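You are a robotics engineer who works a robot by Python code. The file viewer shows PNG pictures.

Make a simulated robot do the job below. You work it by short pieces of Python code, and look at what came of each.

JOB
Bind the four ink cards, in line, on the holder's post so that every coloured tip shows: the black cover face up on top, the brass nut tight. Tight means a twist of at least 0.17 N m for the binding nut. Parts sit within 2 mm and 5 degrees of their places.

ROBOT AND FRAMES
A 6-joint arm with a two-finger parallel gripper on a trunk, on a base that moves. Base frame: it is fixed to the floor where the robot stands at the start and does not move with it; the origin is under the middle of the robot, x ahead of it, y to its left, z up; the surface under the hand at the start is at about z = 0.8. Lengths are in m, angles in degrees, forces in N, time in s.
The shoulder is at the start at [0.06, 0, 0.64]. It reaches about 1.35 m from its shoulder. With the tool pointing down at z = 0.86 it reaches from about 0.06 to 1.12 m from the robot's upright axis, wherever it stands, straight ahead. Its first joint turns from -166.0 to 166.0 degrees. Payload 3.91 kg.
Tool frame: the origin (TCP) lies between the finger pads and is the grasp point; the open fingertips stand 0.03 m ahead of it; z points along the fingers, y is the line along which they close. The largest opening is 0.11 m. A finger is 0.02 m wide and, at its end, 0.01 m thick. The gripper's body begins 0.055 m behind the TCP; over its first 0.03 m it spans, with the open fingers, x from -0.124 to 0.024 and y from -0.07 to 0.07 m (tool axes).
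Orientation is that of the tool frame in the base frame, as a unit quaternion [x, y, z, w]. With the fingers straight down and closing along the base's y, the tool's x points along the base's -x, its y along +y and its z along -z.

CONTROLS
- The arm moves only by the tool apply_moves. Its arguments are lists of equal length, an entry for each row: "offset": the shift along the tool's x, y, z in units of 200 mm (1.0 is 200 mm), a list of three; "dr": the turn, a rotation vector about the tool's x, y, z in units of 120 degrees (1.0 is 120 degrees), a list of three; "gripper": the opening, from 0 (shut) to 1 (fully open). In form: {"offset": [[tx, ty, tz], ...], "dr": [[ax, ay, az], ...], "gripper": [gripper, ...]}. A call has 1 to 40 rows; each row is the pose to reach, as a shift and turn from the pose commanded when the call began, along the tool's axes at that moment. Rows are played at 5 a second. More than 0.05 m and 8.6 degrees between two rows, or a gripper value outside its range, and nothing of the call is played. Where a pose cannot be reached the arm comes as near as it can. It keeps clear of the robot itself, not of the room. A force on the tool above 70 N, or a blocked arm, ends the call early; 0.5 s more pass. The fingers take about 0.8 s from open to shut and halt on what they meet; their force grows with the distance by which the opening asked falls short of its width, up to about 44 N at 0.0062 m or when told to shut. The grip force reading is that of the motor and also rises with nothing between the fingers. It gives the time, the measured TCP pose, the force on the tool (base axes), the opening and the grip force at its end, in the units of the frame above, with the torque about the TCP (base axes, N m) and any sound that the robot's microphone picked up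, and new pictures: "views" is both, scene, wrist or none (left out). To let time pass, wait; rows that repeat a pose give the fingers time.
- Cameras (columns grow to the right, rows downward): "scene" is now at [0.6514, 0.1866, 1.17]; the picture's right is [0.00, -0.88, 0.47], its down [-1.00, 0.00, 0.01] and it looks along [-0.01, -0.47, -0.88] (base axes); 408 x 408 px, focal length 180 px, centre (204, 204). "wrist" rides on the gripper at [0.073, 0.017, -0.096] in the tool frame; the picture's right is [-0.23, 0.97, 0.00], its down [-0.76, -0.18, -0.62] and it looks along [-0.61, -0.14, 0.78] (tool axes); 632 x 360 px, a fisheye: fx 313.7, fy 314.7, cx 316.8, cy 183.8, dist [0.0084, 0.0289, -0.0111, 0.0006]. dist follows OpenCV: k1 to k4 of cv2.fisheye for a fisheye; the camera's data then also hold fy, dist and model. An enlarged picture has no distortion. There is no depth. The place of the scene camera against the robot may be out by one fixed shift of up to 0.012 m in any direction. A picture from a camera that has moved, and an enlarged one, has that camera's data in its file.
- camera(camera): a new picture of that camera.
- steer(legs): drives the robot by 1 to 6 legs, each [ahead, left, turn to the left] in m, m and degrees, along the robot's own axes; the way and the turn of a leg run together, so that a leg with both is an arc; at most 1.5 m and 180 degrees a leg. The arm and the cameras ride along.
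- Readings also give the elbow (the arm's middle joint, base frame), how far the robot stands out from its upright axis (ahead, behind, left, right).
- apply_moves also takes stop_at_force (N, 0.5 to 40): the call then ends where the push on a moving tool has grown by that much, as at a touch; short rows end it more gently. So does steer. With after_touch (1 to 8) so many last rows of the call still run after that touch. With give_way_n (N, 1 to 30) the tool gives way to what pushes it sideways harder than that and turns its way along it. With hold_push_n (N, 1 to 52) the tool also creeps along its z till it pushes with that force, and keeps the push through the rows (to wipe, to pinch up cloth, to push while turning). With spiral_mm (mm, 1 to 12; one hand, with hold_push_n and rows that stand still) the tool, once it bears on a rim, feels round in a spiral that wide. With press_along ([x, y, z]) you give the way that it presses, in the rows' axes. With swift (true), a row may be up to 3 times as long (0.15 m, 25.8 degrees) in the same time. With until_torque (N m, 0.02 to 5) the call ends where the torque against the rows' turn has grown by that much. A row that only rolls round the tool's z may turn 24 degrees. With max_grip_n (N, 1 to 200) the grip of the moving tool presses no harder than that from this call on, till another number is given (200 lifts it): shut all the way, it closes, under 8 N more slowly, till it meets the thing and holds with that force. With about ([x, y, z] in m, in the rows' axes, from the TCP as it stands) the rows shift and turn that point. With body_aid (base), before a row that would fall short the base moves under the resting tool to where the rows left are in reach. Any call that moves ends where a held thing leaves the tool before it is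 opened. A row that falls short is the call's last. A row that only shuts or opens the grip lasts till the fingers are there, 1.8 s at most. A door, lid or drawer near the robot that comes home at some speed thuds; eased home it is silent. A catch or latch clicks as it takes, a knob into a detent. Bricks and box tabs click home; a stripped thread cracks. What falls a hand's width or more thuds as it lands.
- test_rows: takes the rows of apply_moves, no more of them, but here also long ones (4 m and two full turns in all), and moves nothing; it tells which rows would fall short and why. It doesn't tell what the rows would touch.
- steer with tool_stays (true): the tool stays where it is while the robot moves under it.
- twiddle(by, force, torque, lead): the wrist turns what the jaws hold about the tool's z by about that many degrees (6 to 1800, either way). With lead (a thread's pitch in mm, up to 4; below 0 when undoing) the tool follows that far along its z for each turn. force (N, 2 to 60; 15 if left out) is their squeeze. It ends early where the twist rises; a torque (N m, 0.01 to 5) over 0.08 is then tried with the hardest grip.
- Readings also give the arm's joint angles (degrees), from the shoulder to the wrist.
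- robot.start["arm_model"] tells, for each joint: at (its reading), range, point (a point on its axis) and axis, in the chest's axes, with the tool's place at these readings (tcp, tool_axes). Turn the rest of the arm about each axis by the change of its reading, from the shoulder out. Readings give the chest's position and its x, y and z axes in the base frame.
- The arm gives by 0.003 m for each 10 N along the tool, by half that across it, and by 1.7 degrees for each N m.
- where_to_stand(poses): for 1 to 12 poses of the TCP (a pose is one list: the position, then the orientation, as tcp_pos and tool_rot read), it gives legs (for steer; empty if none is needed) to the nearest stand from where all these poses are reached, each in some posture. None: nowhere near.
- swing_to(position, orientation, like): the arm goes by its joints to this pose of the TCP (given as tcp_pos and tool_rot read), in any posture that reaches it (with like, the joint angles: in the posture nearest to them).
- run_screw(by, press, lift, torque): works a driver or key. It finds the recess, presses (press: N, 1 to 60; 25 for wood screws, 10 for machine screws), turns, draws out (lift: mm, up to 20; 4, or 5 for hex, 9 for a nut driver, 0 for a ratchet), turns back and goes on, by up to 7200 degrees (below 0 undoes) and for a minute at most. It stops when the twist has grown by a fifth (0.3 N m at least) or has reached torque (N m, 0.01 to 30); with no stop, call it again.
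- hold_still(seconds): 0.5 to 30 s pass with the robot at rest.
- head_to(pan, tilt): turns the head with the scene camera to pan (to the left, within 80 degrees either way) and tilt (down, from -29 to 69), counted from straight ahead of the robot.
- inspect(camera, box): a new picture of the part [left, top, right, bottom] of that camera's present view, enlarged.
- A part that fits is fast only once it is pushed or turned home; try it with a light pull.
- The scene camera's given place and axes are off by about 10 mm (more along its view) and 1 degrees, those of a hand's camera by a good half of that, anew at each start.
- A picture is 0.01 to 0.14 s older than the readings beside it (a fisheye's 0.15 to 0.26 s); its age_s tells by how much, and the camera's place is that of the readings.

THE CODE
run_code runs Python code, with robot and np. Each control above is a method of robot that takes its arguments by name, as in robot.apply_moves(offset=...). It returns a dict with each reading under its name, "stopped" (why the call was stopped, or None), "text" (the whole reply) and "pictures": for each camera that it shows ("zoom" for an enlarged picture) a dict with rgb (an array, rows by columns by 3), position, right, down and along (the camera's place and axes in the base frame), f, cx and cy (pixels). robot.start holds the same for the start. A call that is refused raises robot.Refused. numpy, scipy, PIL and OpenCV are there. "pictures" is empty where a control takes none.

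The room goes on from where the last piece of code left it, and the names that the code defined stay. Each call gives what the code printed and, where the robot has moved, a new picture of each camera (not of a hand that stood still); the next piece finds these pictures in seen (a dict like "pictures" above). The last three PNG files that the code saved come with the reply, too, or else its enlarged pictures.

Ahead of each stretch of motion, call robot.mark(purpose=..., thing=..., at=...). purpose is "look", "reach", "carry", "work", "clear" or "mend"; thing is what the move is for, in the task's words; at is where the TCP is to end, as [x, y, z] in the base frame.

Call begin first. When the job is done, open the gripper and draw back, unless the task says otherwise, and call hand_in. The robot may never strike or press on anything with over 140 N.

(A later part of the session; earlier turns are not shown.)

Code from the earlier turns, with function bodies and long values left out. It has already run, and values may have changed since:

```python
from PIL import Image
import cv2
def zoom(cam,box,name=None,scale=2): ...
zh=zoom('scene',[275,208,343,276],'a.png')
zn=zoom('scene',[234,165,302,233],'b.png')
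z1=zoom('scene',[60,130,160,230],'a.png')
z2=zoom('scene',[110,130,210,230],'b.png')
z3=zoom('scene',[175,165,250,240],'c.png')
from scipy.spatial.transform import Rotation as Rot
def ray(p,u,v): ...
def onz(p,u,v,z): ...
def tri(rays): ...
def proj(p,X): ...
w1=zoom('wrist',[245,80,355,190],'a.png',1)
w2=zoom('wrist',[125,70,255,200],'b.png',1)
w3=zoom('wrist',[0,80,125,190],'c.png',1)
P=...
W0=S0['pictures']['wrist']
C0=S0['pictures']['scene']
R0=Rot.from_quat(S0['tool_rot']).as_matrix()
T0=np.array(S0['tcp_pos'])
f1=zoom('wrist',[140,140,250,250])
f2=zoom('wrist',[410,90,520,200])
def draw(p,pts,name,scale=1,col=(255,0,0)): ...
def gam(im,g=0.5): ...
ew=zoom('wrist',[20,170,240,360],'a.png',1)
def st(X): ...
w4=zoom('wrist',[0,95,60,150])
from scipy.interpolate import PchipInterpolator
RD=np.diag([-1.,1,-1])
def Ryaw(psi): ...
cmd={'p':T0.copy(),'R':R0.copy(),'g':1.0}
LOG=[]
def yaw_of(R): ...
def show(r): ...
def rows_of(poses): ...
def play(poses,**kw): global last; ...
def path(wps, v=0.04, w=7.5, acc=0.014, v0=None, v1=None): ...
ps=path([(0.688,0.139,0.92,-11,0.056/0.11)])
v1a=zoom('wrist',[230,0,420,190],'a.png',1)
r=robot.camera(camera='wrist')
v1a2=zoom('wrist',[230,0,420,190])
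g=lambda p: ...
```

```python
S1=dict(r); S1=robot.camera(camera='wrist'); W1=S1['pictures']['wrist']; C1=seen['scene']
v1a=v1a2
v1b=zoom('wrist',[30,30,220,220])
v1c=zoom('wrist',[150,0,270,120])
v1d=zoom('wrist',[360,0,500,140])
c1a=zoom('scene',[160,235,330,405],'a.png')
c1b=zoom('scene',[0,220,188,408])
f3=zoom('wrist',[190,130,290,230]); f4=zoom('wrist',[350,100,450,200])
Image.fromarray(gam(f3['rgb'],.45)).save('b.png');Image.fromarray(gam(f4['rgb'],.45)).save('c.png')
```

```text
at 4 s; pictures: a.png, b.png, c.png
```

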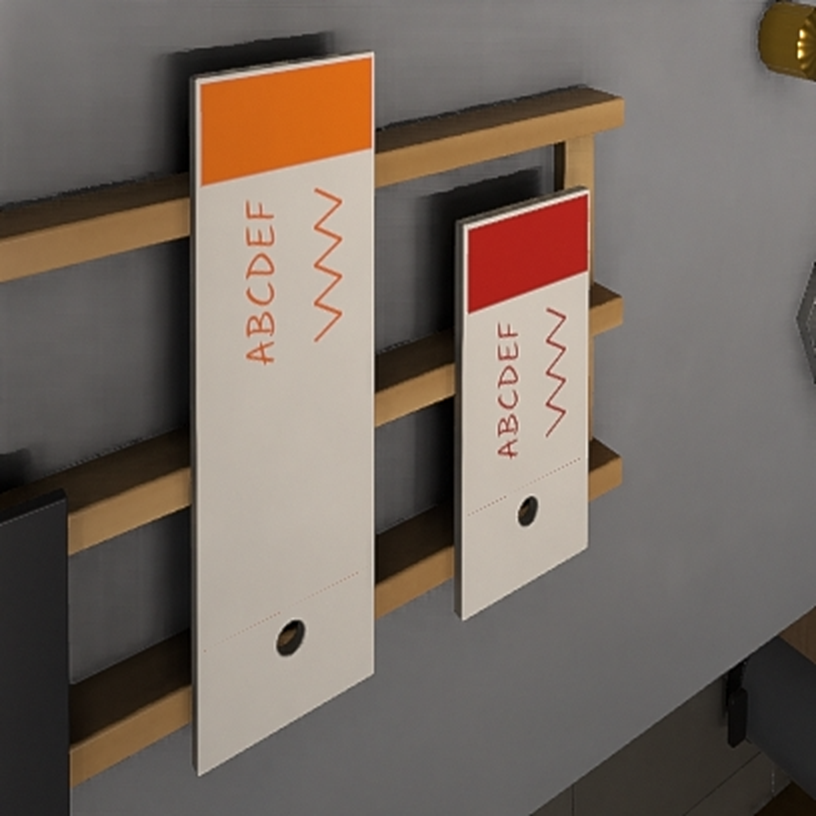

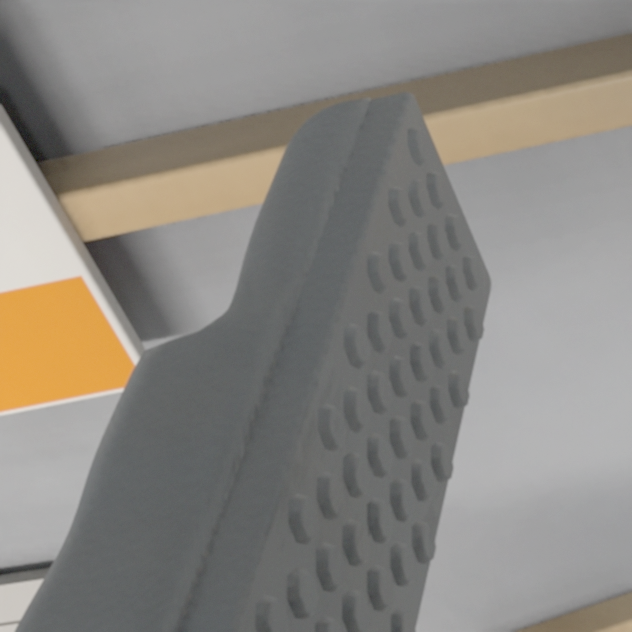

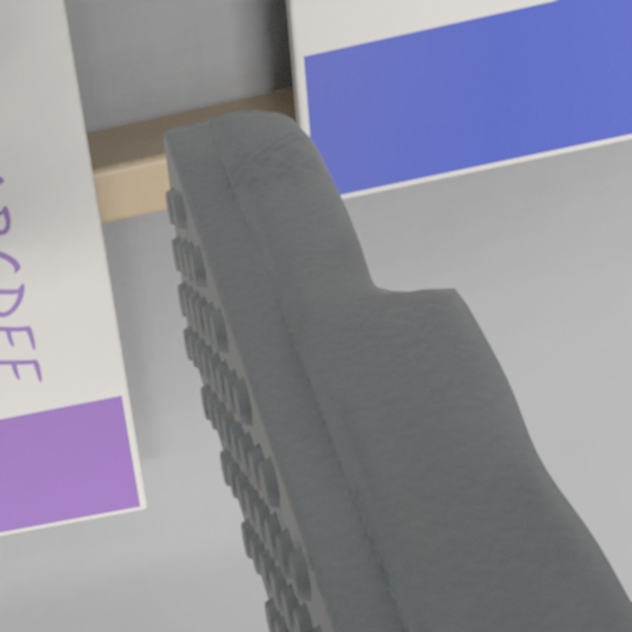

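```python
from scipy.optimize import least_squares
from scipy.ndimage import map_coordinates, gaussian_filter
def camR(p):
    M=np.stack([p['right'],p['down'],p['along']],1); U,_,Vt=np.linalg.svd(M); return U@Vt
def isw(p): return p['rgb'].shape[1]==632 or p['rgb'].shape[0]==632
R1=Rot.from_quat([0.097,0.995,-0.001,-0.001]).as_matrix(); T1=np.array([0.6864,0.1395,0.9233])
for Pw,R_,T_ in ((W0,R0,T0),(W1,R1,T1),(C0,R0,T0),(c1a,R1,T1)):
    print(R_.T@(Pw['position']-T_), Rot.from_matrix(R_.T@camR(Pw)).as_rotvec(degrees=True))
RWn=Rot.from_matrix([R0.T@camR(W0),R1.T@camR(W1)]).mean().as_matrix()
tWn=((camR(W0)@RWn.T).T@(W0['position']-T0)+(camR(W1)@RWn.T).T@(W1['position']-T1))/2
RCn=(camR(W0)@RWn.T).T@camR(C0); tCn=(camR(W0)@RWn.T).T@(C0['position']-T0)
def toolpose(p):
    Rn,tn=(RWn,tWn) if isw(p) else (RCn,tCn)
    R=camR(p)@Rn.T; return np.array(p['position'])-R@tn,R
print(toolpose(W1)[0],toolpose(c1a)[0])
CAL={'w':np.zeros(6),'c':np.zeros(6)}
def camtool(p,cal=None):
    cal=cal or CAL
    Rn,tn,c=(RWn,tWn,cal['w']) if isw(p) else (RCn,tCn,cal['c'])
    return tn+c[:3],Rot.from_rotvec(c[3:]).as_matrix()@Rn
def fix(p,cal=None,dst=None,tool=False):
    if '_tp' not in p: p['_tp']=toolpose(p)
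    T,R=p['_tp']
    if dst is not None: T=T+dst[:3]; R=Rot.from_rotvec(dst[3:]).as_matrix()@R
    if tool: T=np.zeros(3);R=np.eye(3)
    t,Rc=camtool(p,cal); M=R@Rc
    q=dict(p); q.update(position=T+R@t,right=M[:,0],down=M[:,1],along=M[:,2]); return q
names=['pur','or','blue','red','blk']
for p in (z1,z2,z3,zh,zn,w1,w2,w3,w4,f1,f2): p['st']=0
for p in (v1a,v1b,v1c,v1d,c1a,c1b,f3,f4): p['st']=1
obs=[(k,p,u/s,v/s) for k,L in P.items() if k.split('_')[0] in names for p,u,v,s in L]
obs+=[('pur_hole',v1a,254.5,69.5),('pur_fl',v1a,456,605),('pur_fr',v1a,309,631),
 ('or_hole',c1a,291/2,637/2),('or_nl',c1a,199/2,776/2),('or_nr',c1a,374/2,673/2),('or_fl',c1a,196/2,79/2),('or_fr',c1a,374/2,53/2),
 ('red_hole',c1a,528/2,511/2),('red_nl',c1a,463/2,620/2),('red_nr',c1a,588/2,547/2),('red_fl',c1a,464/2,224/2),('red_fr',c1a,589/2,189/2),
 ('red_hole',v1b,230,298),('red_nr',v1b,135,263),('red_fl',v1b,420,456),('or_hole',v1b,398,249),('or_nr',v1b,304,211),('or_fr',v1b,532,520),('blk_hole',v1b,577,174),('blk_nr',v1b,484,130),('blk_fr',v1b,596,347)]
fobs=[(f1,398,106,+1,-1,.1101),(f1,478,255,-1,-1,.1101),(f2,126,160,+1,+1,.1101),(f2,125,325,-1,+1,.1101),(f3,413,93,+1,-1,.0572),(f3,492,283,-1,-1,.0572),(f4,164,131,+1,+1,.0572)]
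def unpack(x):
    m={'cal':{'w':x[0:6],'c':x[6:12]},'W':x[12],'d':x[13],'z':x[14],'r':x[15],'fx':x[16],'fy':x[17],'fz':x[18],'cards':{n:x[19+4*i:23+4*i] for i,n in enumerate(names)},'dst':x[39:].reshape(-1,6)}
    return m
def cardpt(m,n,s,t):
    x,y,a,L=m['cards'][n]; s=np.asarray(s,float);t=np.asarray(t,float)
    return np.stack([x+s*np.cos(a)-t*np.sin(a),y+s*np.sin(a)+t*np.cos(a),m['z']+0*s],-1)
def feat(m,k):
    n,f=k.split('_');L=m['cards'][n][3]
    if f=='hole': return cardpt(m,n,0,0)
    return cardpt(m,n,-m['d'] if f[0]=='n' else L-m['d'],m['W']/2*(1 if f[1]=='l' else -1))
def priors(m):
    res=[m['cal']['w'][:3]/.005,m['cal']['w'][3:]/.01,m['cal']['c'][:3]/.015,m['cal']['c'][3:]/.02,[(m['fx']-.0095)/.001,(m['fy']-.0005)/.0005,(m['fz']-.0298)/.0003],(m['dst']/np.array([.0006]*3+[.0012]*3)).ravel()]
    for p,u,v,sx,sy,wd in fobs:
        res.append((proj(fix(p,m['cal'],tool=True),[sx*m['fx'],sy*(wd/2+m['fy']),m['fz']])[0]-[u,v])/3)
    return res
def resf(x):
    m=unpack(x);res=priors(m)+[[(m['r']-.0035)/.001]]
    for k,p,u,v in obs: res.append((proj(fix(p,m['cal'],m['dst'][p['st']]),feat(m,k))[0]-[u,v])/(1.5 if isw(p) else .8))
    return np.concatenate(res)
x0=np.r_[np.zeros(12),.042,.017,.82,.0035,.01,.0005,.03,.635,.145,-.19,.15,.61,.01,-.19,.13,.65,.21,-.19,.11,.6,-.055,-.19,.09,.62,.08,-.19,.07,np.zeros(12)]
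sol=least_squares(resf,x0,x_scale=.001); M=unpack(sol.x); print(sol.cost,len(sol.fun)); 
for k,v in M.items(): print(k,v)
print(np.round(sol.fun,1))
```

```text
[ 0.0719  0.0162 -0.0977] [-27.3165 -34.6111  98.6573]
[ 0.0703  0.0155 -0.0954] [-27.4211 -34.5741  98.5309]
[-0.1094 -0.0553 -0.0274] [ 21.8093  22.5573 -87.891 ]
[-0.1094 -0.0557 -0.0267] [ 21.8521  22.5192 -87.9904]
[0.6872 0.1391 0.9222] [0.6862 0.139  0.9225]
11.875908397352244 170
cal {'w': array([ 0.0035,  0.0011,  0.0008, -0.0024,  0.0064,  0.0074]), 'c': array([-0.0082,  0.0194, -0.0109,  0.0001,  0.0068,  0.0039])}
W 0.04366867194766472
d 0.01785912578813745
z 0.8118470942776683
r 0.0035
fx 0.009559031760458426
fy 0.0005501638620390789
fz 0.029801236531840997
cards {'pur': array([ 0.637 ,  0.1536, -0.1863,  0.1606]), 'or': array([ 0.611 ,  0.0157, -0.1871,  0.1382]), 'blue': array([ 0.6502,  0.2227, -0.1851,  0.1163]), 'red': array([ 0.598 , -0.0533, -0.188 ,  0.094 ]), 'blk': array([ 0.618 ,  0.0858, -0.1819,  0.072 ])}
dst [[ 0.0003 -0.0001  0.0003 -0.0003 -0.      0.0006]
 [-0.0003  0.0001 -0.0003  0.0002  0.     -0.0005]]
[ 0.7  0.2  0.2 -0.2  0.6  0.7 -0.5  1.3 -0.7  0.   0.3  0.2  0.1  0.1  0.   0.5 -0.1  0.4 -0.2 -0.   0.5 -0.5  0.1 -0.4  0.2  0.  -0.4 -0.6 -0.   0.1 -0.4
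 -0.  -0.  -0.2  0.2  0.1  0.   0.4 -0.1  0.2  0.2  0.   0.3  0.  -0.  -0.1 -0.2  0.5 -0.5  0.3 -0.3  0.1  0.2  0.5 -0.1 -0.8 -0.1 -0.6  0.   0.1 -0.2 -0.5
  0.3  0.   0.4 -0.  -0.1  0.6 -0.3  0.2 -0.1  0.1  0.2  0.2  0.2 -0.8 -0.1 -0.9  0.   0.  -0.2 -0.7  0.4  0.3  0.1  0.3  0.7  0.2  0.4  0.3 -0.4 -0.1  0.3
  0.4 -0.1  0.6  0.4 -0.1 -0.  -0.1 -0.6  0.5  0.2 -0.   0.3  0.1  0.1 -0.1  0.3  0.2  0.2  0.2  0.1  1.1 -0.   0.2  0.3 -0.1 -0.2 -0.7  0.3 -0.3  0.1  0.5
 -0.3 -0.2  0.1  0.2  0.1 -0.3  0.1  0.8  0.2  0.3  0.1 -0.3 -0.1 -0.2 -0.2  0.4 -0.3 -0.8  0.2 -0.2 -0.2 -0.  -0.4 -0.1 -0.3  0.6  0.1 -0.6 -0.5 -0.1 -0.9
 -0.   0.1 -0.   0.4 -0.   0.2 -0.4 -1.1 -0.1  0.6  0.1 -0.3 -0.2 -0.1 -0.6]
at 4 s; pictures: none, as the robot has not moved
```

```python
def gray(p,sig=0.8):
    key='_g%.1f'%sig
    if key not in p: p[key]=gaussian_filter(p['rgb'].astype(float),(sig,sig,0))
    return p[key]
def edge_search(p,uv,nrm,rng=5,sign=-1,ch=None,thr=6):
    G=gray(p); G=G.mean(2) if ch is None else G[...,ch]
    H,Wd=G.shape; ts=np.arange(-rng,rng+.01,.25)
    pts=uv[:,None,:]+ts[None,:,None]*nrm[:,None,:]
    ok=(pts[...,0].min(1)>2)&(pts[...,1].min(1)>2)&(pts[...,0].max(1)<Wd-2)&(pts[...,1].max(1)<H-2)
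    val=map_coordinates(G,[pts[...,1]-.5,pts[...,0]-.5],order=3,mode='nearest')
    d=np.gradient(val,.25,axis=1); d=np.abs(d) if sign==0 else d*sign
    j=d.argmax(1); st_=d.max(1); ok&=(j>1)&(j<len(ts)-2)&(st_>thr)
    return uv+ts[j][:,None]*nrm,ok
def card_samples(m,n):
    # rows: kind,u ; kind 0 left,1 right,2 near,3 far,4 hole
    L=m['cards'][n][3]; top=(L-.024)/L if n!='blk' else .97
    S=[(k,u) for k in(0,1) for u in np.linspace(.02,top,14)]+[(2,u) for u in np.linspace(-.42,.42,8)]+[(3,u) for u in np.linspace(-.42,.42,5)]+[(4,u) for u in np.linspace(0,2*np.pi,12,endpoint=False)]
    return np.array(S)
def samp_st(m,n,S,e=0.):
    L=m['cards'][n][3];W=m['W'];d=m['d'];k=S[:,0];u=S[:,1]+e
    s=np.select([k<2,k==2,k==3],[u*L-d,-d+0*u,L-d+0*u],m['r']*np.cos(u))
    t=np.select([k==0,k==1,k<4],[W/2+0*u,-W/2+0*u,u*W],m['r']*np.sin(u))
    return s,t
def samp_out(S):
    k=S[:,0];u=S[:,1]
    return np.select([k<2,k==2,k==3],[0*u,-1+0*u,1+0*u],-np.cos(u)),np.select([k==0,k==1,k<4],[1+0*u,-1+0*u,0*u],-np.sin(u))
def find_edges(p,q,m,n,rng=5,ptf=None):
    ptf=ptf or (lambda s,t:cardpt(m,n,s,t))
    S=card_samples(m,n); s,t=samp_st(m,n,S); uv=proj(q,ptf(s,t))
    tg=proj(q,ptf(*samp_st(m,n,S,1e-4)))-uv; nr=np.stack([tg[:,1],-tg[:,0]],1); nr/=np.linalg.norm(nr,axis=1)[:,None]
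    os_,ot=samp_out(S); o=proj(q,ptf(s+os_*1e-4,t+ot*1e-4))-uv; nr*=np.sign((o*nr).sum(1))[:,None]
    e,ok=edge_search(p,uv,nr,rng,sign=-1 if n!='blk' else 1,ch=2 if n!='blk' else 0,thr=6)
    ok&=((ptf(s,t)-q['position'])@q['along']>.02)
    if n=='blk':
        out=ptf(s+os_*1e-4,t+ot*1e-4)-ptf(s,t); ok&=((q['position']-ptf(s,t))*out).sum(1)<0
    return S[ok],e[ok],nr[ok]
PICS=[z1,z2,z3,w1,w2,v1a,v1b,v1c,v1d,c1a,c1b]
def collect(m,rng):
    E=[]
    for p in PICS:
        q=fix(p,m['cal'],m['dst'][p['st']])
        for n in p.get('cards',names):
            S,e,nr=find_edges(p,q,m,n,rng)
            if len(S)>3: E.append((p,n,S,e,nr))
    return E
def priors(m):
    res=[m['cal']['w'][:3]/.005,m['cal']['w'][3:]/.01,m['cal']['c'][:3]/.015,m['cal']['c'][3:]/.02,[(m['fx']-.0095)/.001,(m['fy']-.0005)/.0005,(m['fz']-.0298)/.0003],(m['dst']/np.array([.001]*3+[.0015]*3)).ravel()]
    for p,u,v,sx,sy,wd in fobs:
        res.append((proj(fix(p,m['cal'],tool=True),[sx*m['fx'],sy*(wd/2+m['fy']),m['fz']])[0]-[u,v])/3)
    return res
def rob(r,c=1.5): return np.sign(r)*c*np.sqrt(np.log1p((r/c)**2))
def resE(x):
    m=unpack(x);res=priors(m);Q={}
    for p,n,S,e,nr in E:
        if id(p) not in Q: Q[id(p)]=fix(p,m['cal'],m['dst'][p['st']])
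        res.append(rob(((proj(Q[id(p)],cardpt(m,n,*samp_st(m,n,S)))-e)*nr).sum(1)/(.7 if isw(p) else .5)))
    return np.concatenate(res)
def station(pics,pw,pc,T,R):
    a=toolpose(pw);b=toolpose(pc)
    tp=((a[0]+b[0]+2*np.array(T))/4,Rot.from_matrix([a[1],b[1],R]).mean().as_matrix())
    for p in pics: p['_tp']=tp
    return tp
station([z1,z2,z3,zh,zn,w1,w2,w3,w4,f1,f2],W0,C0,T0,R0); station([v1a,v1b,v1c,v1d,c1a,c1b,f3,f4],W1,c1a,T1,R1)
sol=least_squares(resf,sol.x,x_scale=.001); X=sol.x
for rng in (4,2.5):
    E=collect(unpack(X),rng); sol=least_squares(resE,X,x_scale=.001); X=sol.x; print(sol.cost,len(sol.fun))
M=unpack(X)
for k,v in M.items(): print(k,v)
print(np.sqrt(np.diag(np.linalg.inv(sol.jac.T@sol.jac)))[:23]*1000)
def overlay(p,q,lines,name=None,g=0.7,scale=1):
    im=cv2.resize(gam(p['rgb'],g),None,fx=scale,fy=scale,interpolation=cv2.INTER_CUBIC).copy()
    for ln in lines:
        uv=proj(q,np.array(ln))*scale-.5
        if np.abs(uv).max()<1e4: cv2.polylines(im,[np.round(uv*16).astype(np.int32)],False,(0,255,0),1,cv2.LINE_AA,4)
    if name: Image.fromarray(im).save(name)
    return im
def card_lines(m,n,th=.002,ptf=None):
    ptf=ptf or (lambda s,t:cardpt(m,n,s,t))
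    L=m['cards'][n][3];d=m['d'];W=m['W'];a=np.linspace(0,2*np.pi,30)
    top=ptf(np.array([-d,L-d,L-d,-d,-d]),np.array([W/2,W/2,-W/2,-W/2,W/2]))
    return [top,ptf(m['r']*np.cos(a),m['r']*np.sin(a))]+([top-[0,0,th]] if th else [])
c1c=zoom('scene',[185,235,253,303]); c1c['_tp']=c1a['_tp'];c1c['st']=1
overlay(c1c,fix(c1c,M['cal'],M['dst'][1]),card_lines(M,'or',.0025),'a.png',scale=2)
overlay(v1a,fix(v1a,M['cal'],M['dst'][1]),sum([card_lines(M,n,0) for n in names],[]),'b.png')
```

```text
71.05477167400556 1023
69.22770061804817 1028
cal {'w': array([0.0028, 0.0018, 0.0006, 0.0016, 0.0111, 0.009 ]), 'c': array([-0.0067,  0.0188, -0.011 ,  0.0017,  0.0068,  0.0031])}
W 0.04404759885357262
d 0.018003539555802056
z 0.8126352076565062
r 0.0034771448358786377
fx 0.009536321275474921
fy 0.0005426926995963851
fz 0.02980215286944862
cards {'pur': array([ 0.6358,  0.1529, -0.1865,  0.1604]), 'or': array([ 0.6098,  0.0149, -0.1861,  0.1384]), 'blue': array([ 0.6489,  0.222 , -0.1872,  0.1162]), 'red': array([ 0.5968, -0.0541, -0.185 ,  0.0943]), 'blk': array([ 0.6169,  0.0851, -0.1855,  0.0721])}
dst [[ 0.0006  0.0004  0.0002 -0.0005 -0.0001 -0.0002]
 [-0.0006 -0.0004 -0.0002  0.0002  0.0003  0.0005]]
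[0.5209 0.3045 0.88   1.135  1.3196 2.4765 1.0893 0.423  0.9388 1.1799 1.2552 2.4969 0.2232 0.0948 1.9595 0.0228 0.1348 0.2782 0.2994 0.9905 0.8057 2.6851
 0.8109]
at 4 s; pictures: a.png, b.png
```

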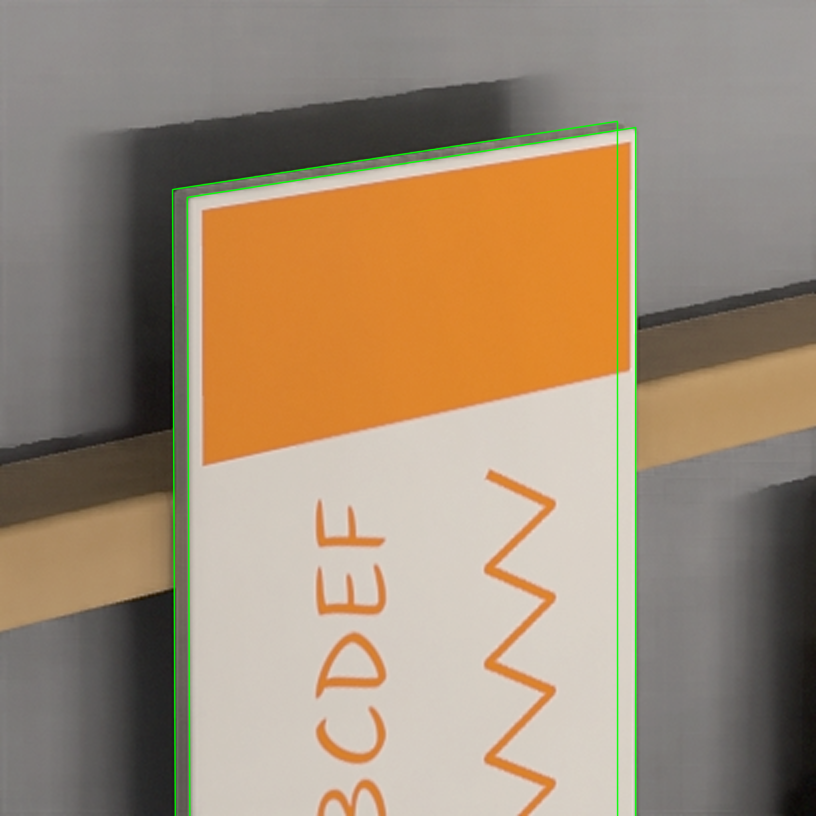

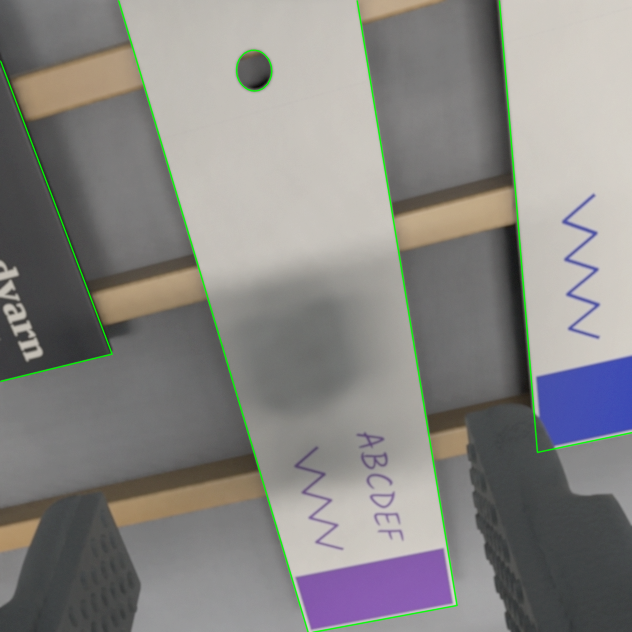

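```python
LEN=dict(pur=.160,blue=.116,red=.094,blk=.072);LEN['or']=.138
def resE2(x):
    m=unpack(x); return np.r_[resE(x),[(m['cards'][n][3]-LEN[n])/.0002 for n in names],(m['W']-.044)/.0001]
sol=least_squares(resE2,X,x_scale=.001); X=sol.x; M=unpack(X); CAL=M['cal']
for k,v in M.items(): print(k,v)
F=lambda p:fix(p,M['cal'],M['dst'][p['st']])
def incard(n,X_):
    x,y,a,L=M['cards'][n]; d=X_[:2]-[x,y]; return np.round([1000*(d@[np.cos(a),np.sin(a)]),1000*(d@[-np.sin(a),np.cos(a)])],1)
zr=M['z']-.0025
print('rails',[incard('pur',onz(F(v1a),u,v,zr)) for u,v in [(130,44),(142,85),(198,268),(206,298),(260,470),(267,497)]])
c1h=zoom('scene',[340,255,408,323]); c1h['_tp']=c1a['_tp'];c1h['st']=1
Image.fromarray(gam(c1h['rgb'],.55)).resize((1224,1224),Image.BICUBIC).save('a.png')
def zh5(u,v): return ray(F(zh),105+u/5,140+v/5)
for k,a,b in [('top',(452,427),(287,388)),('c1',(177,167),(441,415)),('c2',(126,569),(352,305))]:
    print(k,tri([zh5(*a),ray(F(w4),*b)]))
```

```text
cal {'w': array([0.0028, 0.0017, 0.0006, 0.0015, 0.0111, 0.0089]), 'c': array([-0.0063,  0.0189, -0.0112,  0.0016,  0.0068,  0.0031])}
W 0.043946482403896654
d 0.017960546717530557
z 0.8133756604260338
r 0.0034688968784239577
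fx 0.009536743240148072
fy 0.0005436630623939333
fz 0.02980222495236723
cards {'pur': array([ 0.6356,  0.1531, -0.1865,  0.16  ]), 'or': array([ 0.6096,  0.0154, -0.1861,  0.1381]), 'blue': array([ 0.6486,  0.222 , -0.1871,  0.1159]), 'red': array([ 0.5967, -0.0534, -0.185 ,  0.0941]), 'blk': array([ 0.6167,  0.0855, -0.1855,  0.0719])}
dst [[ 0.0007  0.0003 -0.     -0.0005 -0.0001 -0.0002]
 [-0.0007 -0.0003  0.      0.0002  0.0003  0.0004]]
rails [array([-10. , -22.7]), array([ -2.8, -22.8]), array([ 34.4, -22.6]), array([ 41.3, -22.8]), array([ 87.5, -22.3]), array([ 95.8, -22.5])]
top (array([ 0.5168, -0.3575,  0.8326]), [0.0003759548267106862, 0.0003759548267105058])
c1 (array([ 0.542 , -0.3436,  0.8107]), [0.0001233662824399604, 0.00012336628243991057])
c2 (array([ 0.4995, -0.3337,  0.8112]), [0.0007447288511698741, 0.0007447288511697488])
at 4 s; pictures: a.png
```

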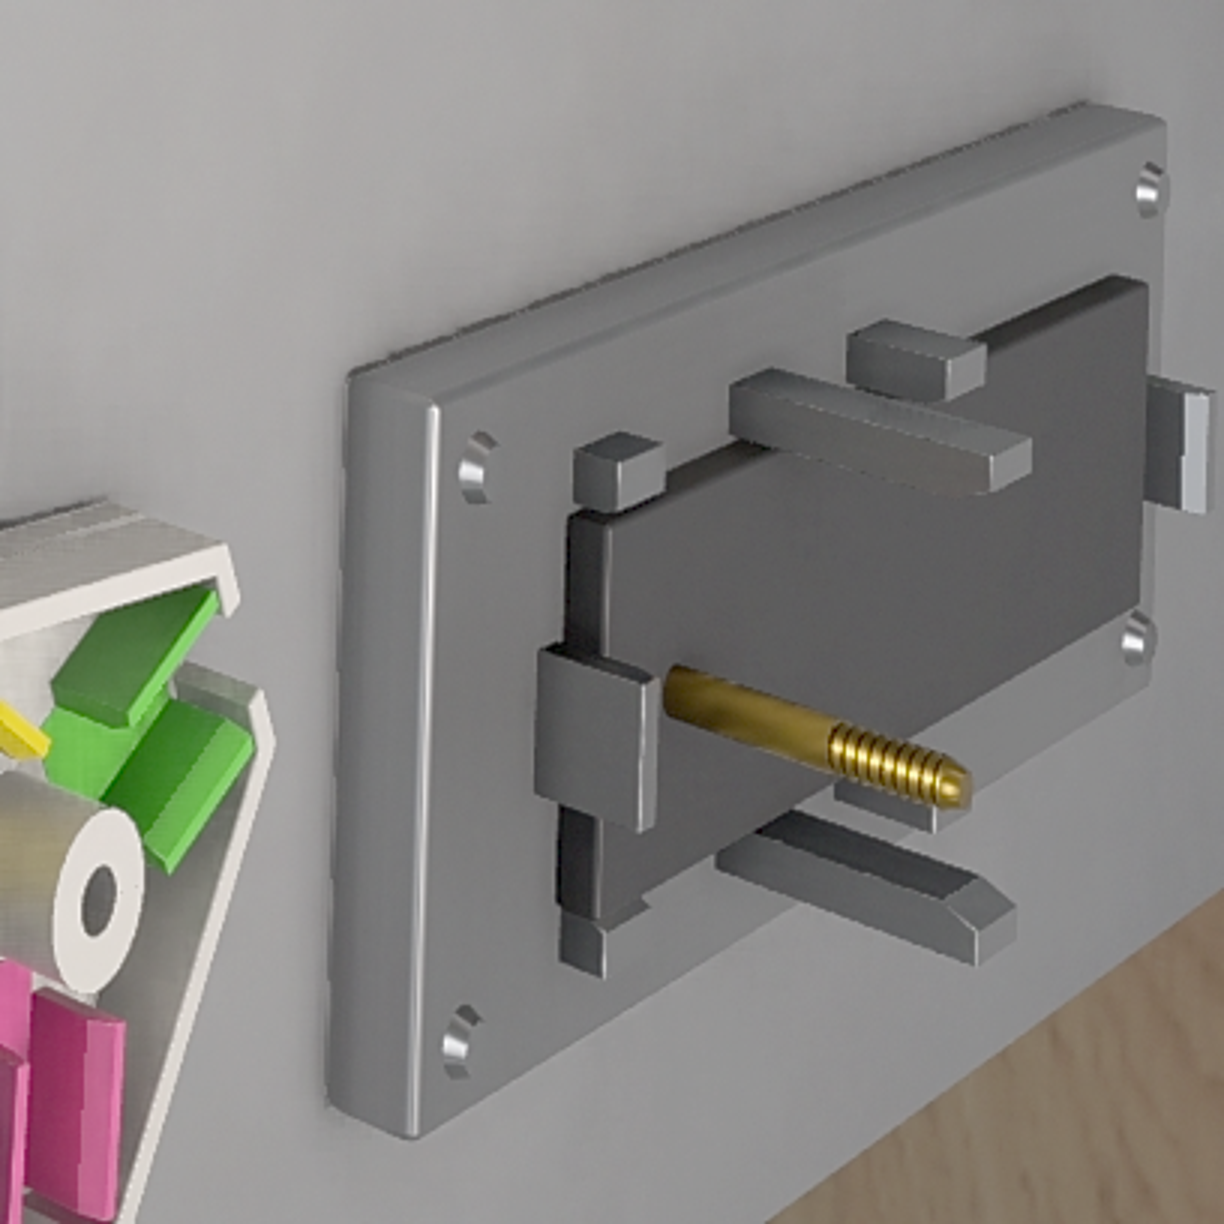

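```python
def h3(u,v): return ray(F(c1h),u/3,v/3)
HP={'top':((455,427),(962,786)),'bot':((247,381),(673,691)),'thr':((367,407),(840,750)),
'c1':((177,167),(611,524)),'c2':((126,569),(601,921)),'c3':((1019,337),(1148,284)),'c4':((973,689),(1139,607)),'c1b':((146,162),(568,515)),
'gA_b':((392,150),(730,385)),'gA_t0':((583,184),(992,457)),'gA_t1':((647,196),(1031,439)),'gA_t2':((578,219),(991,492)),
'gB_b':((320,654),(716,864)),'gB_t0':((510,704),(978,965)),'gB_t2':((514,668),(978,930)),'gB_t1':((574,710),(1016,939)),
'sA_t0':((650,203),(948,359)),'sA_t1':((704,212),(986,343)),'nA_t0':((192,108),(620,461)),'nA_t1':((260,117),(664,441))}
H={}
for k,(a,b) in HP.items():
    H[k],e=tri([zh5(*a),h3(*b)]); print(k,H[k],round(e[0],4))
ax=H['c3']-H['c1']+H['c4']-H['c2']; ax[2]=0; ax/=np.linalg.norm(ax); ay=np.cross([0,0,1],ax); print(np.degrees(np.arctan2(ax[1],ax[0])))
for k,x in H.items(): print(k,np.round(1000*np.array([(x-H['top'])@ax,(x-H['top'])@ay,x[2]-H['c1'][2]]),1))
```

```text
top [ 0.517  -0.357   0.8336] 0.0001
bot [ 0.5171 -0.3563  0.8106] 0.0002
thr [ 0.5173 -0.3557  0.8246] 0.0002
c1 [ 0.5418 -0.345   0.8099] 0.0001
c2 [ 0.4988 -0.3362  0.8101] 0.0003
c3 [ 0.5053 -0.5095  0.8102] 0.0
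c4 [ 0.4631 -0.4995  0.8105] 0.0001
c1b [ 0.5417 -0.3444  0.8066] 0.0001
gA_b [ 0.5389 -0.3886  0.8064] 0.0001
gA_t0 [ 0.539  -0.3883  0.8283] 0.0
gA_t1 [ 0.5366 -0.3997  0.8285] 0.0001
gA_t2 [ 0.5353 -0.3874  0.8284] 0.0
gB_b [ 0.4831 -0.3772  0.806 ] 0.0001
gB_t0 [ 0.4834 -0.3761  0.8283] 0.0001
gB_t2 [ 0.4872 -0.3769  0.8283] 0.0001
gB_t1 [ 0.4812 -0.3872  0.8285] 0.0001
sA_t0 [ 0.5311 -0.4239  0.8149] 0.0
sA_t1 [ 0.5292 -0.4339  0.8154] 0.0001
nA_t0 [ 0.5481 -0.3476  0.8101] 0.0002
nA_t1 [ 0.546  -0.3587  0.8103] 0.0
-102.4056899068632
top [ 0.   0.  23.6]
bot [-0.8 -0.   0.6]
thr [-1.3 -0.  14.6]
c1 [-17.   21.6   0. ]
c2 [-16.4 -22.2   0.2]
c3 [151.4  21.4   0.2]
c4 [150.7 -22.    0.5]
c1b [-17.6  21.4  -3.4]
gA_b [26.2 28.2 -3.5]
gA_t0 [25.9 28.3 18.4]
gA_t1 [37.5 28.3 18.6]
gA_t2 [25.7 24.4 18.4]
gB_b [ 27.  -28.8  -3.9]
gB_t0 [ 25.9 -28.7  18.4]
gB_t2 [ 25.8 -24.8  18.3]
gB_t1 [ 37.2 -28.5  18.6]
sA_t0 [62.3 28.1  5. ]
sA_t1 [72.5 28.5  5.4]
nA_t0 [-15.9  28.3   0.1]
nA_t1 [-4.6 28.7  0.4]
at 4 s; pictures: none, as the robot has not moved
```

```python
act1=v1a['_tp'][0]+M['dst'][1][:3]; off_rack=cmd['p']-act1; yoff=yaw_of(cmd['R'])-yaw_of(Rot.from_rotvec(M['dst'][1][3:]).as_matrix()@v1a['_tp'][1]); print(act1,off_rack,yoff)
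def grasp_pt(n,s=.012,below=.004):
    g=cardpt(M,n,s,0)+[0,0,.030-below]; return g+off_rack,np.degrees(M['cards'][n][2])+yoff
G,ya=grasp_pt('pur'); print(G,ya)
OPEN=.056/.11
robot.mark(purpose='reach',thing='purple ink card',at=G.tolist())
ps=path([(*(G+[0,0,.02]),ya,OPEN),(*G,ya,OPEN)],v=.025,v1=.003); print(len(ps))
r=play(ps)
def settle():
    r=robot.hold_still(seconds=0.5); show(r); return r
def wshot(r,boxes):
    ps=[zoom('wrist',b) for b in boxes]; pc=robot.camera(camera='scene')['pictures']['scene']
    station(ps+[pc],ps[0],pc,r['tcp_pos'],Rot.from_quat(r['tool_rot']).as_matrix()); return ps
r=settle()
v2a,v2b,v2c=wshot(r,[[215,40,435,260],[20,40,240,260],[400,0,620,220]])
for p in (v2a,v2b,v2c): p['st']=2
overlay(v2a,fix(v2a),sum([card_lines(M,n,0) for n in names],[]),'a.png')
```

```text
[0.6858 0.139  0.9228] [ 0.0022 -0.     -0.0028] 0.07480818321135985
[0.6496 0.1509 0.8365] -10.612337598521465
9
t 6.2 tcp [0.6497, 0.1503, 0.8384] yaw -10.56 z [-0.0043 -0.0036 -1.    ] F [0.3, -0.6, 0.2] T [-0.01, -0.02, 0.02] w 0.0572 gf 0.2 stop None
t 6.7 tcp [0.6494, 0.1499, 0.8383] yaw -10.56 z [-0.0043 -0.0036 -1.    ] F [-0.2, -0.5, -1.0] T [-0.03, 0.0, 0.01] w 0.0572 gf 0.1 stop None
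at 7 s; pictures: scene, wrist, a.png
```

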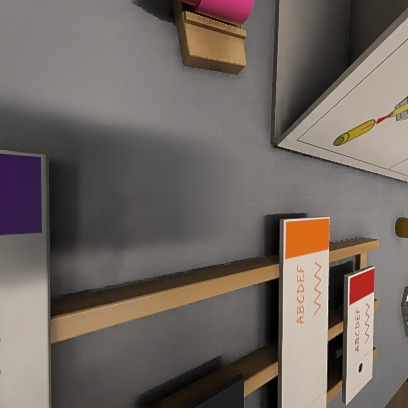

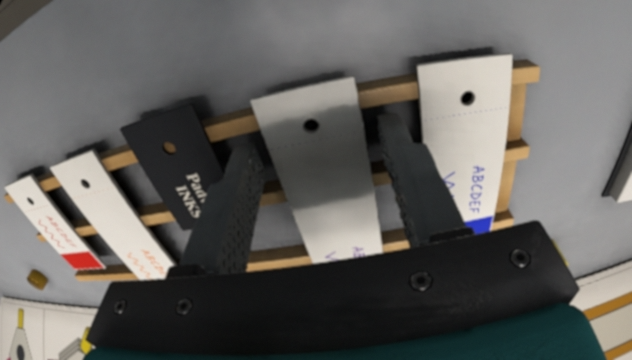

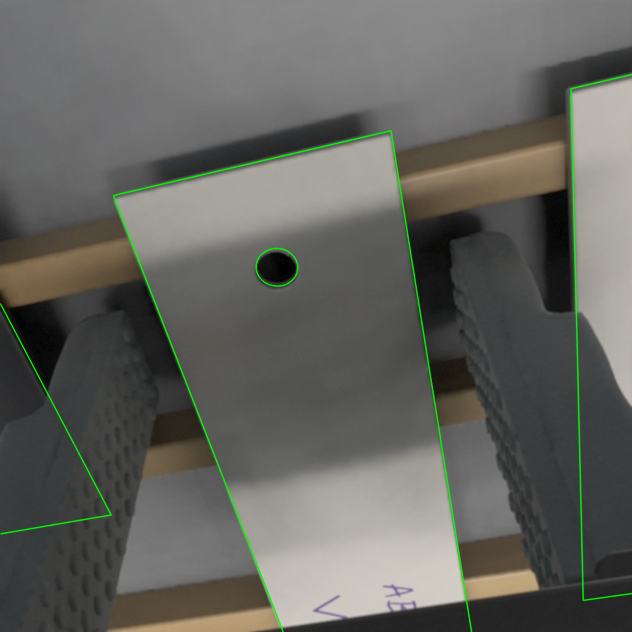

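```python
PICS+= [v2a,v2b,v2c]; X=np.r_[X,np.zeros(6)]
def refit(rngs=(5,2.5)):
    global E,X,M,CAL,sol
    for rng in rngs:
        E=collect(unpack(X),rng); sol=least_squares(resE2,X,x_scale=.001); X=sol.x
    M=unpack(X); CAL=M['cal']; print(sol.cost,len(sol.fun))
refit()
for k,v in M.items(): print(k,v)
def stpose(p):
    d=M['dst'][p['st']]; return p['_tp'][0]+d[:3],Rot.from_rotvec(d[3:]).as_matrix()@p['_tp'][1]
T,R=stpose(v2a); print(T,cmd['p']-T,'hole in tool',R.T@(cardpt(M,'pur',0,0)-T),'dir',R.T@(cardpt(M,'pur',1,0)-cardpt(M,'pur',0,0)),R[:,2])
```

```text
89.03828371781044 1245
cal {'w': array([0.0029, 0.0017, 0.0007, 0.0014, 0.0104, 0.0089]), 'c': array([-0.0062,  0.0189, -0.0113,  0.0015,  0.0061,  0.0032])}
W 0.04395298071609263
d 0.017970398149590824
z 0.8134625352323636
r 0.003457366322323638
fx 0.009540336214664283
fy 0.000546230773180472
fz 0.02980208515801574
cards {'pur': array([ 0.6358,  0.1531, -0.1866,  0.16  ]), 'or': array([ 0.6098,  0.0154, -0.1862,  0.1381]), 'blue': array([ 0.6489,  0.2219, -0.1873,  0.1159]), 'red': array([ 0.5968, -0.0534, -0.1851,  0.0941]), 'blk': array([ 0.6169,  0.0855, -0.1859,  0.0719])}
dst [[ 0.0008  0.0001 -0.     -0.0003  0.0001 -0.0003]
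 [-0.0005 -0.0003  0.0001  0.0004  0.0009  0.0001]
 [-0.0003  0.0002 -0.0001 -0.0004 -0.0008  0.0004]]
[0.6491 0.1506 0.8382] [ 0.0005  0.0002 -0.0016] hole in tool [0.0134 0.     0.0247] dir [-1.     -0.0017 -0.0024] [-0.0031 -0.0033 -1.    ]
at 7 s; pictures: none, as the robot has not moved
```

```python
e['_tp']=z1['_tp'];e['st']=0 if isinstance(e,dict) else None
```

```text
Traceback (most recent call last):
  File "code19", line 1, in <module>
    e['_tp']=z1['_tp'];e['st']=0 if isinstance(e,dict) else None
    ~^^^^^^^
TypeError: list indices must be integers or slices, not str
at 7 s; pictures: none, as the robot has not moved
```

```python
ew['_tp']=z1['_tp'];ew['st']=0
ZT=.797
eA=onz(F(f1),484,285,ZT); eB=onz(F(w3),379,508,ZT); en=(eA-eB)/np.linalg.norm(eA-eB)
o,d=ray(F(ew),119,420); eT=o+d*((eB-o)@en)/(d@en); eN=np.cross(en,eT-eB); eN/=np.linalg.norm(eN); eN*=np.sign(eN[2]); print(eA,eB,eT,eN)
BODY=np.array([[x,y,z] for x in(-.124,.024) for y in(-.07,.07) for z in(-.055,-.085)]+[[-.124,-.07,-.03],[-.124,-.02,-.03],[.11,.05,-.085],[.11,-.03,-.085]])
def clear(ps,L=.16):
    B=np.vstack([BODY,[[.031-L,y,.028] for y in(-.022,.022)]])
    return min(((B@R.T+p-eB)@eN).min() for p,R,g in ps)
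post=np.array([.5172,-.3562,.8336]); hy=-102.4
PP=post+ax*.0134; PP[2]=.92
ps=path([(*(G+[0,0,.02]),ya,0),(G[0]-.01,G[1]-.03,.895,ya-4,0),(.56,-.12,.925,-58,0),(*PP,hy,0)],v=.04,v0=.006,v1=.01)
print(len(ps),clear(ps),robot.test_rows(**rows_of(ps))['text'])
assert clear(ps)>.03
robot.mark(purpose='reach',thing='purple ink card',at=G.tolist())
r=play([(cmd['p'],cmd['R'],0)],max_grip_n=15)
assert .039<r['gripper_width']<.046
robot.mark(purpose='carry',thing='purple ink card',at=[PP[0],PP[1],.841])
r=play(ps); r=settle()
v3a,v3b=wshot(r,[[215,0,435,220],[260,10,370,120]])
Image.fromarray(gam(v3a['rgb'],.6)).save('a.png');Image.fromarray(gam(v3b['rgb'],.6)).save('b.png')
```

```text
[ 0.7764 -0.0014  0.797 ] [ 0.6823 -0.4182  0.797 ] [ 0.8313 -0.4518  1.0605] [-0.844   0.1904  0.5013]
20 0.031281386842478456 every row is in reach
t 8.2 tcp [0.6492, 0.15, 0.8385] yaw -10.55 z [ 0.0014 -0.0062 -1.    ] F [0.1, -1.1, 0.1] T [0.02, -0.04, -0.02] w 0.0433 gf 11.8 stop None
t 13.4 tcp [0.5136, -0.3679, 0.9232] yaw -102.50 z [ 0.0019  0.0041 -1.    ] F [0.7, -0.6, -0.4] T [0.02, -0.02, 0.04] w 0.0433 gf 11.6 stop None
t 13.9 tcp [0.5132, -0.3677, 0.9234] yaw -102.50 z [ 0.0019  0.0041 -1.    ] F [1.1, 0.2, -0.3] T [0.03, -0.04, -0.02] w 0.0433 gf 11.5 stop None
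at 14 s; pictures: scene, wrist, a.png, b.png
```

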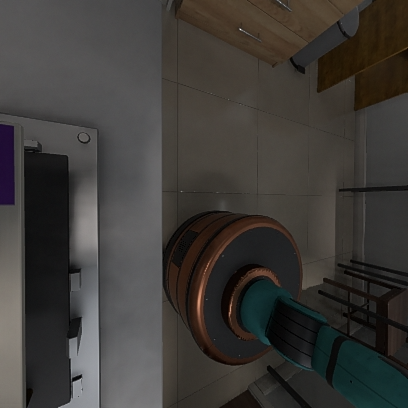

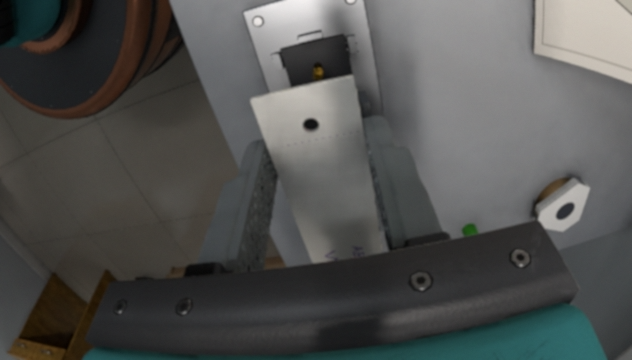

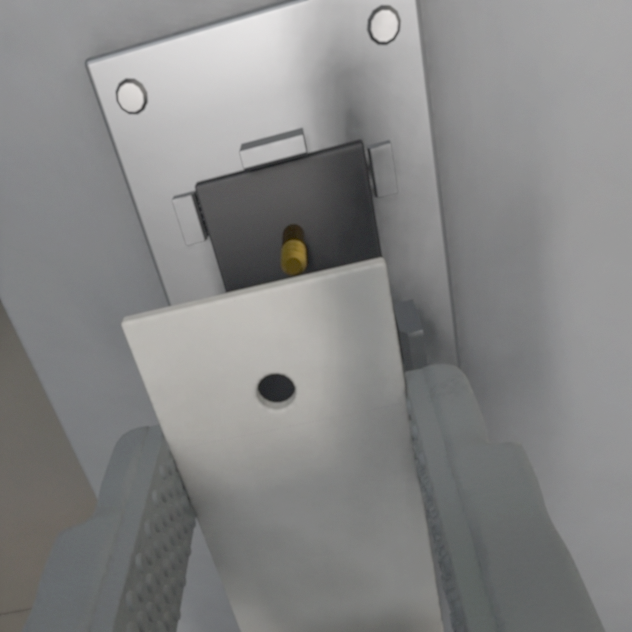

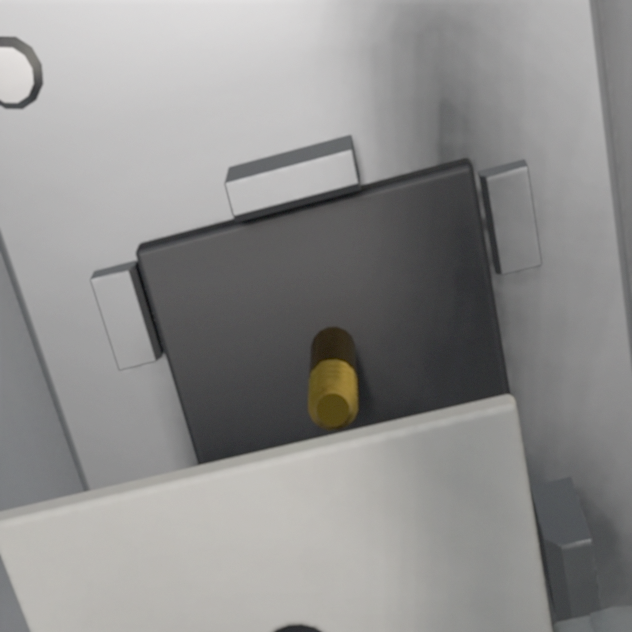

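```python
def held_fit(pics,n,x0=None,name=None):
    x=np.array([.0134,0,.0247,0,0,0]) if x0 is None else np.array(x0,float)
    def mk(x):
        Rr=Rot.from_rotvec(x[3:]).as_matrix()@RD
        return lambda s,t:np.stack([np.asarray(s,float),np.asarray(t,float),0*np.asarray(s,float)],-1)@Rr.T+x[:3]
    for rng in (9,5,2.5):
        EE=[]
        for p in pics:
            q=fix(p,tool=True); S,e_,nr=find_edges(p,q,M,n,rng,mk(x)); k=np.ones(len(S),bool)
            if len(S): EE.append((q,S[k],e_[k],nr[k]))
        def rf(y):
            out=[(y[3:])/.03]
            for q,S,e_,nr in EE:
                s,t=samp_st(M,n,S); A=mk(y)(s,t); os_,ot=samp_out(S)
                vis=((q['position']-A)*(mk(y)(s+os_,t+ot)-A)).sum(1)>0
                r1=((proj(q,A)-e_)*nr).sum(1); r2=((proj(q,A+[0,0,.0025])-e_)*nr).sum(1)
                out.append(rob(np.where(vis&(abs(r2)<abs(r1)),r2,r1)/np.where(vis,1.5,.7)))
            return np.concatenate(out)
        s_=least_squares(rf,x,x_scale=.001); x=s_.x
    print('held',n,'hole',x[:3]*1000,'rot deg',np.degrees(x[3:]),'cost',round(s_.cost,1),len(s_.fun))
    if name: overlay(pics[0],fix(pics[0],tool=True),card_lines(M,n,0,mk(x)),name,g=.6)
    return x
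c3a=zoom('scene',[0,100,130,230]);c3b=zoom('scene',[0,255,153,408])
for p in (c3a,c3b): p['_tp']=v3a['_tp']
hx=held_fit([v3a,c3a,c3b],'pur',name='a.png')
for p,nm in((c3a,'b.png'),(c3b,'c.png')): Image.fromarray(gam(p['rgb'],.55)).resize((816,816),Image.BICUBIC).save(nm)
print(v3a['_tp'][0],cmd['p'],yaw_of(v3a['_tp'][1]))
print(onz(fix(v3b),333.5,409.5,.8336),onz(fix(v3b),470,166,.810),onz(fix(v3b),139,253,.810))
```

```text
held pur hole [13.584  -0.0805 25.1227] rot deg [-0.2047 -0.3056  0.2416] cost 4.2 34
[ 0.5138 -0.368   0.9232] [ 0.5143 -0.3693  0.92  ] -102.53220428830777
[ 0.5196 -0.3555  0.8336] [ 0.5445 -0.3429  0.81  ] [ 0.5024 -0.3337  0.81  ]
at 14 s; pictures: a.png, b.png, c.png
```

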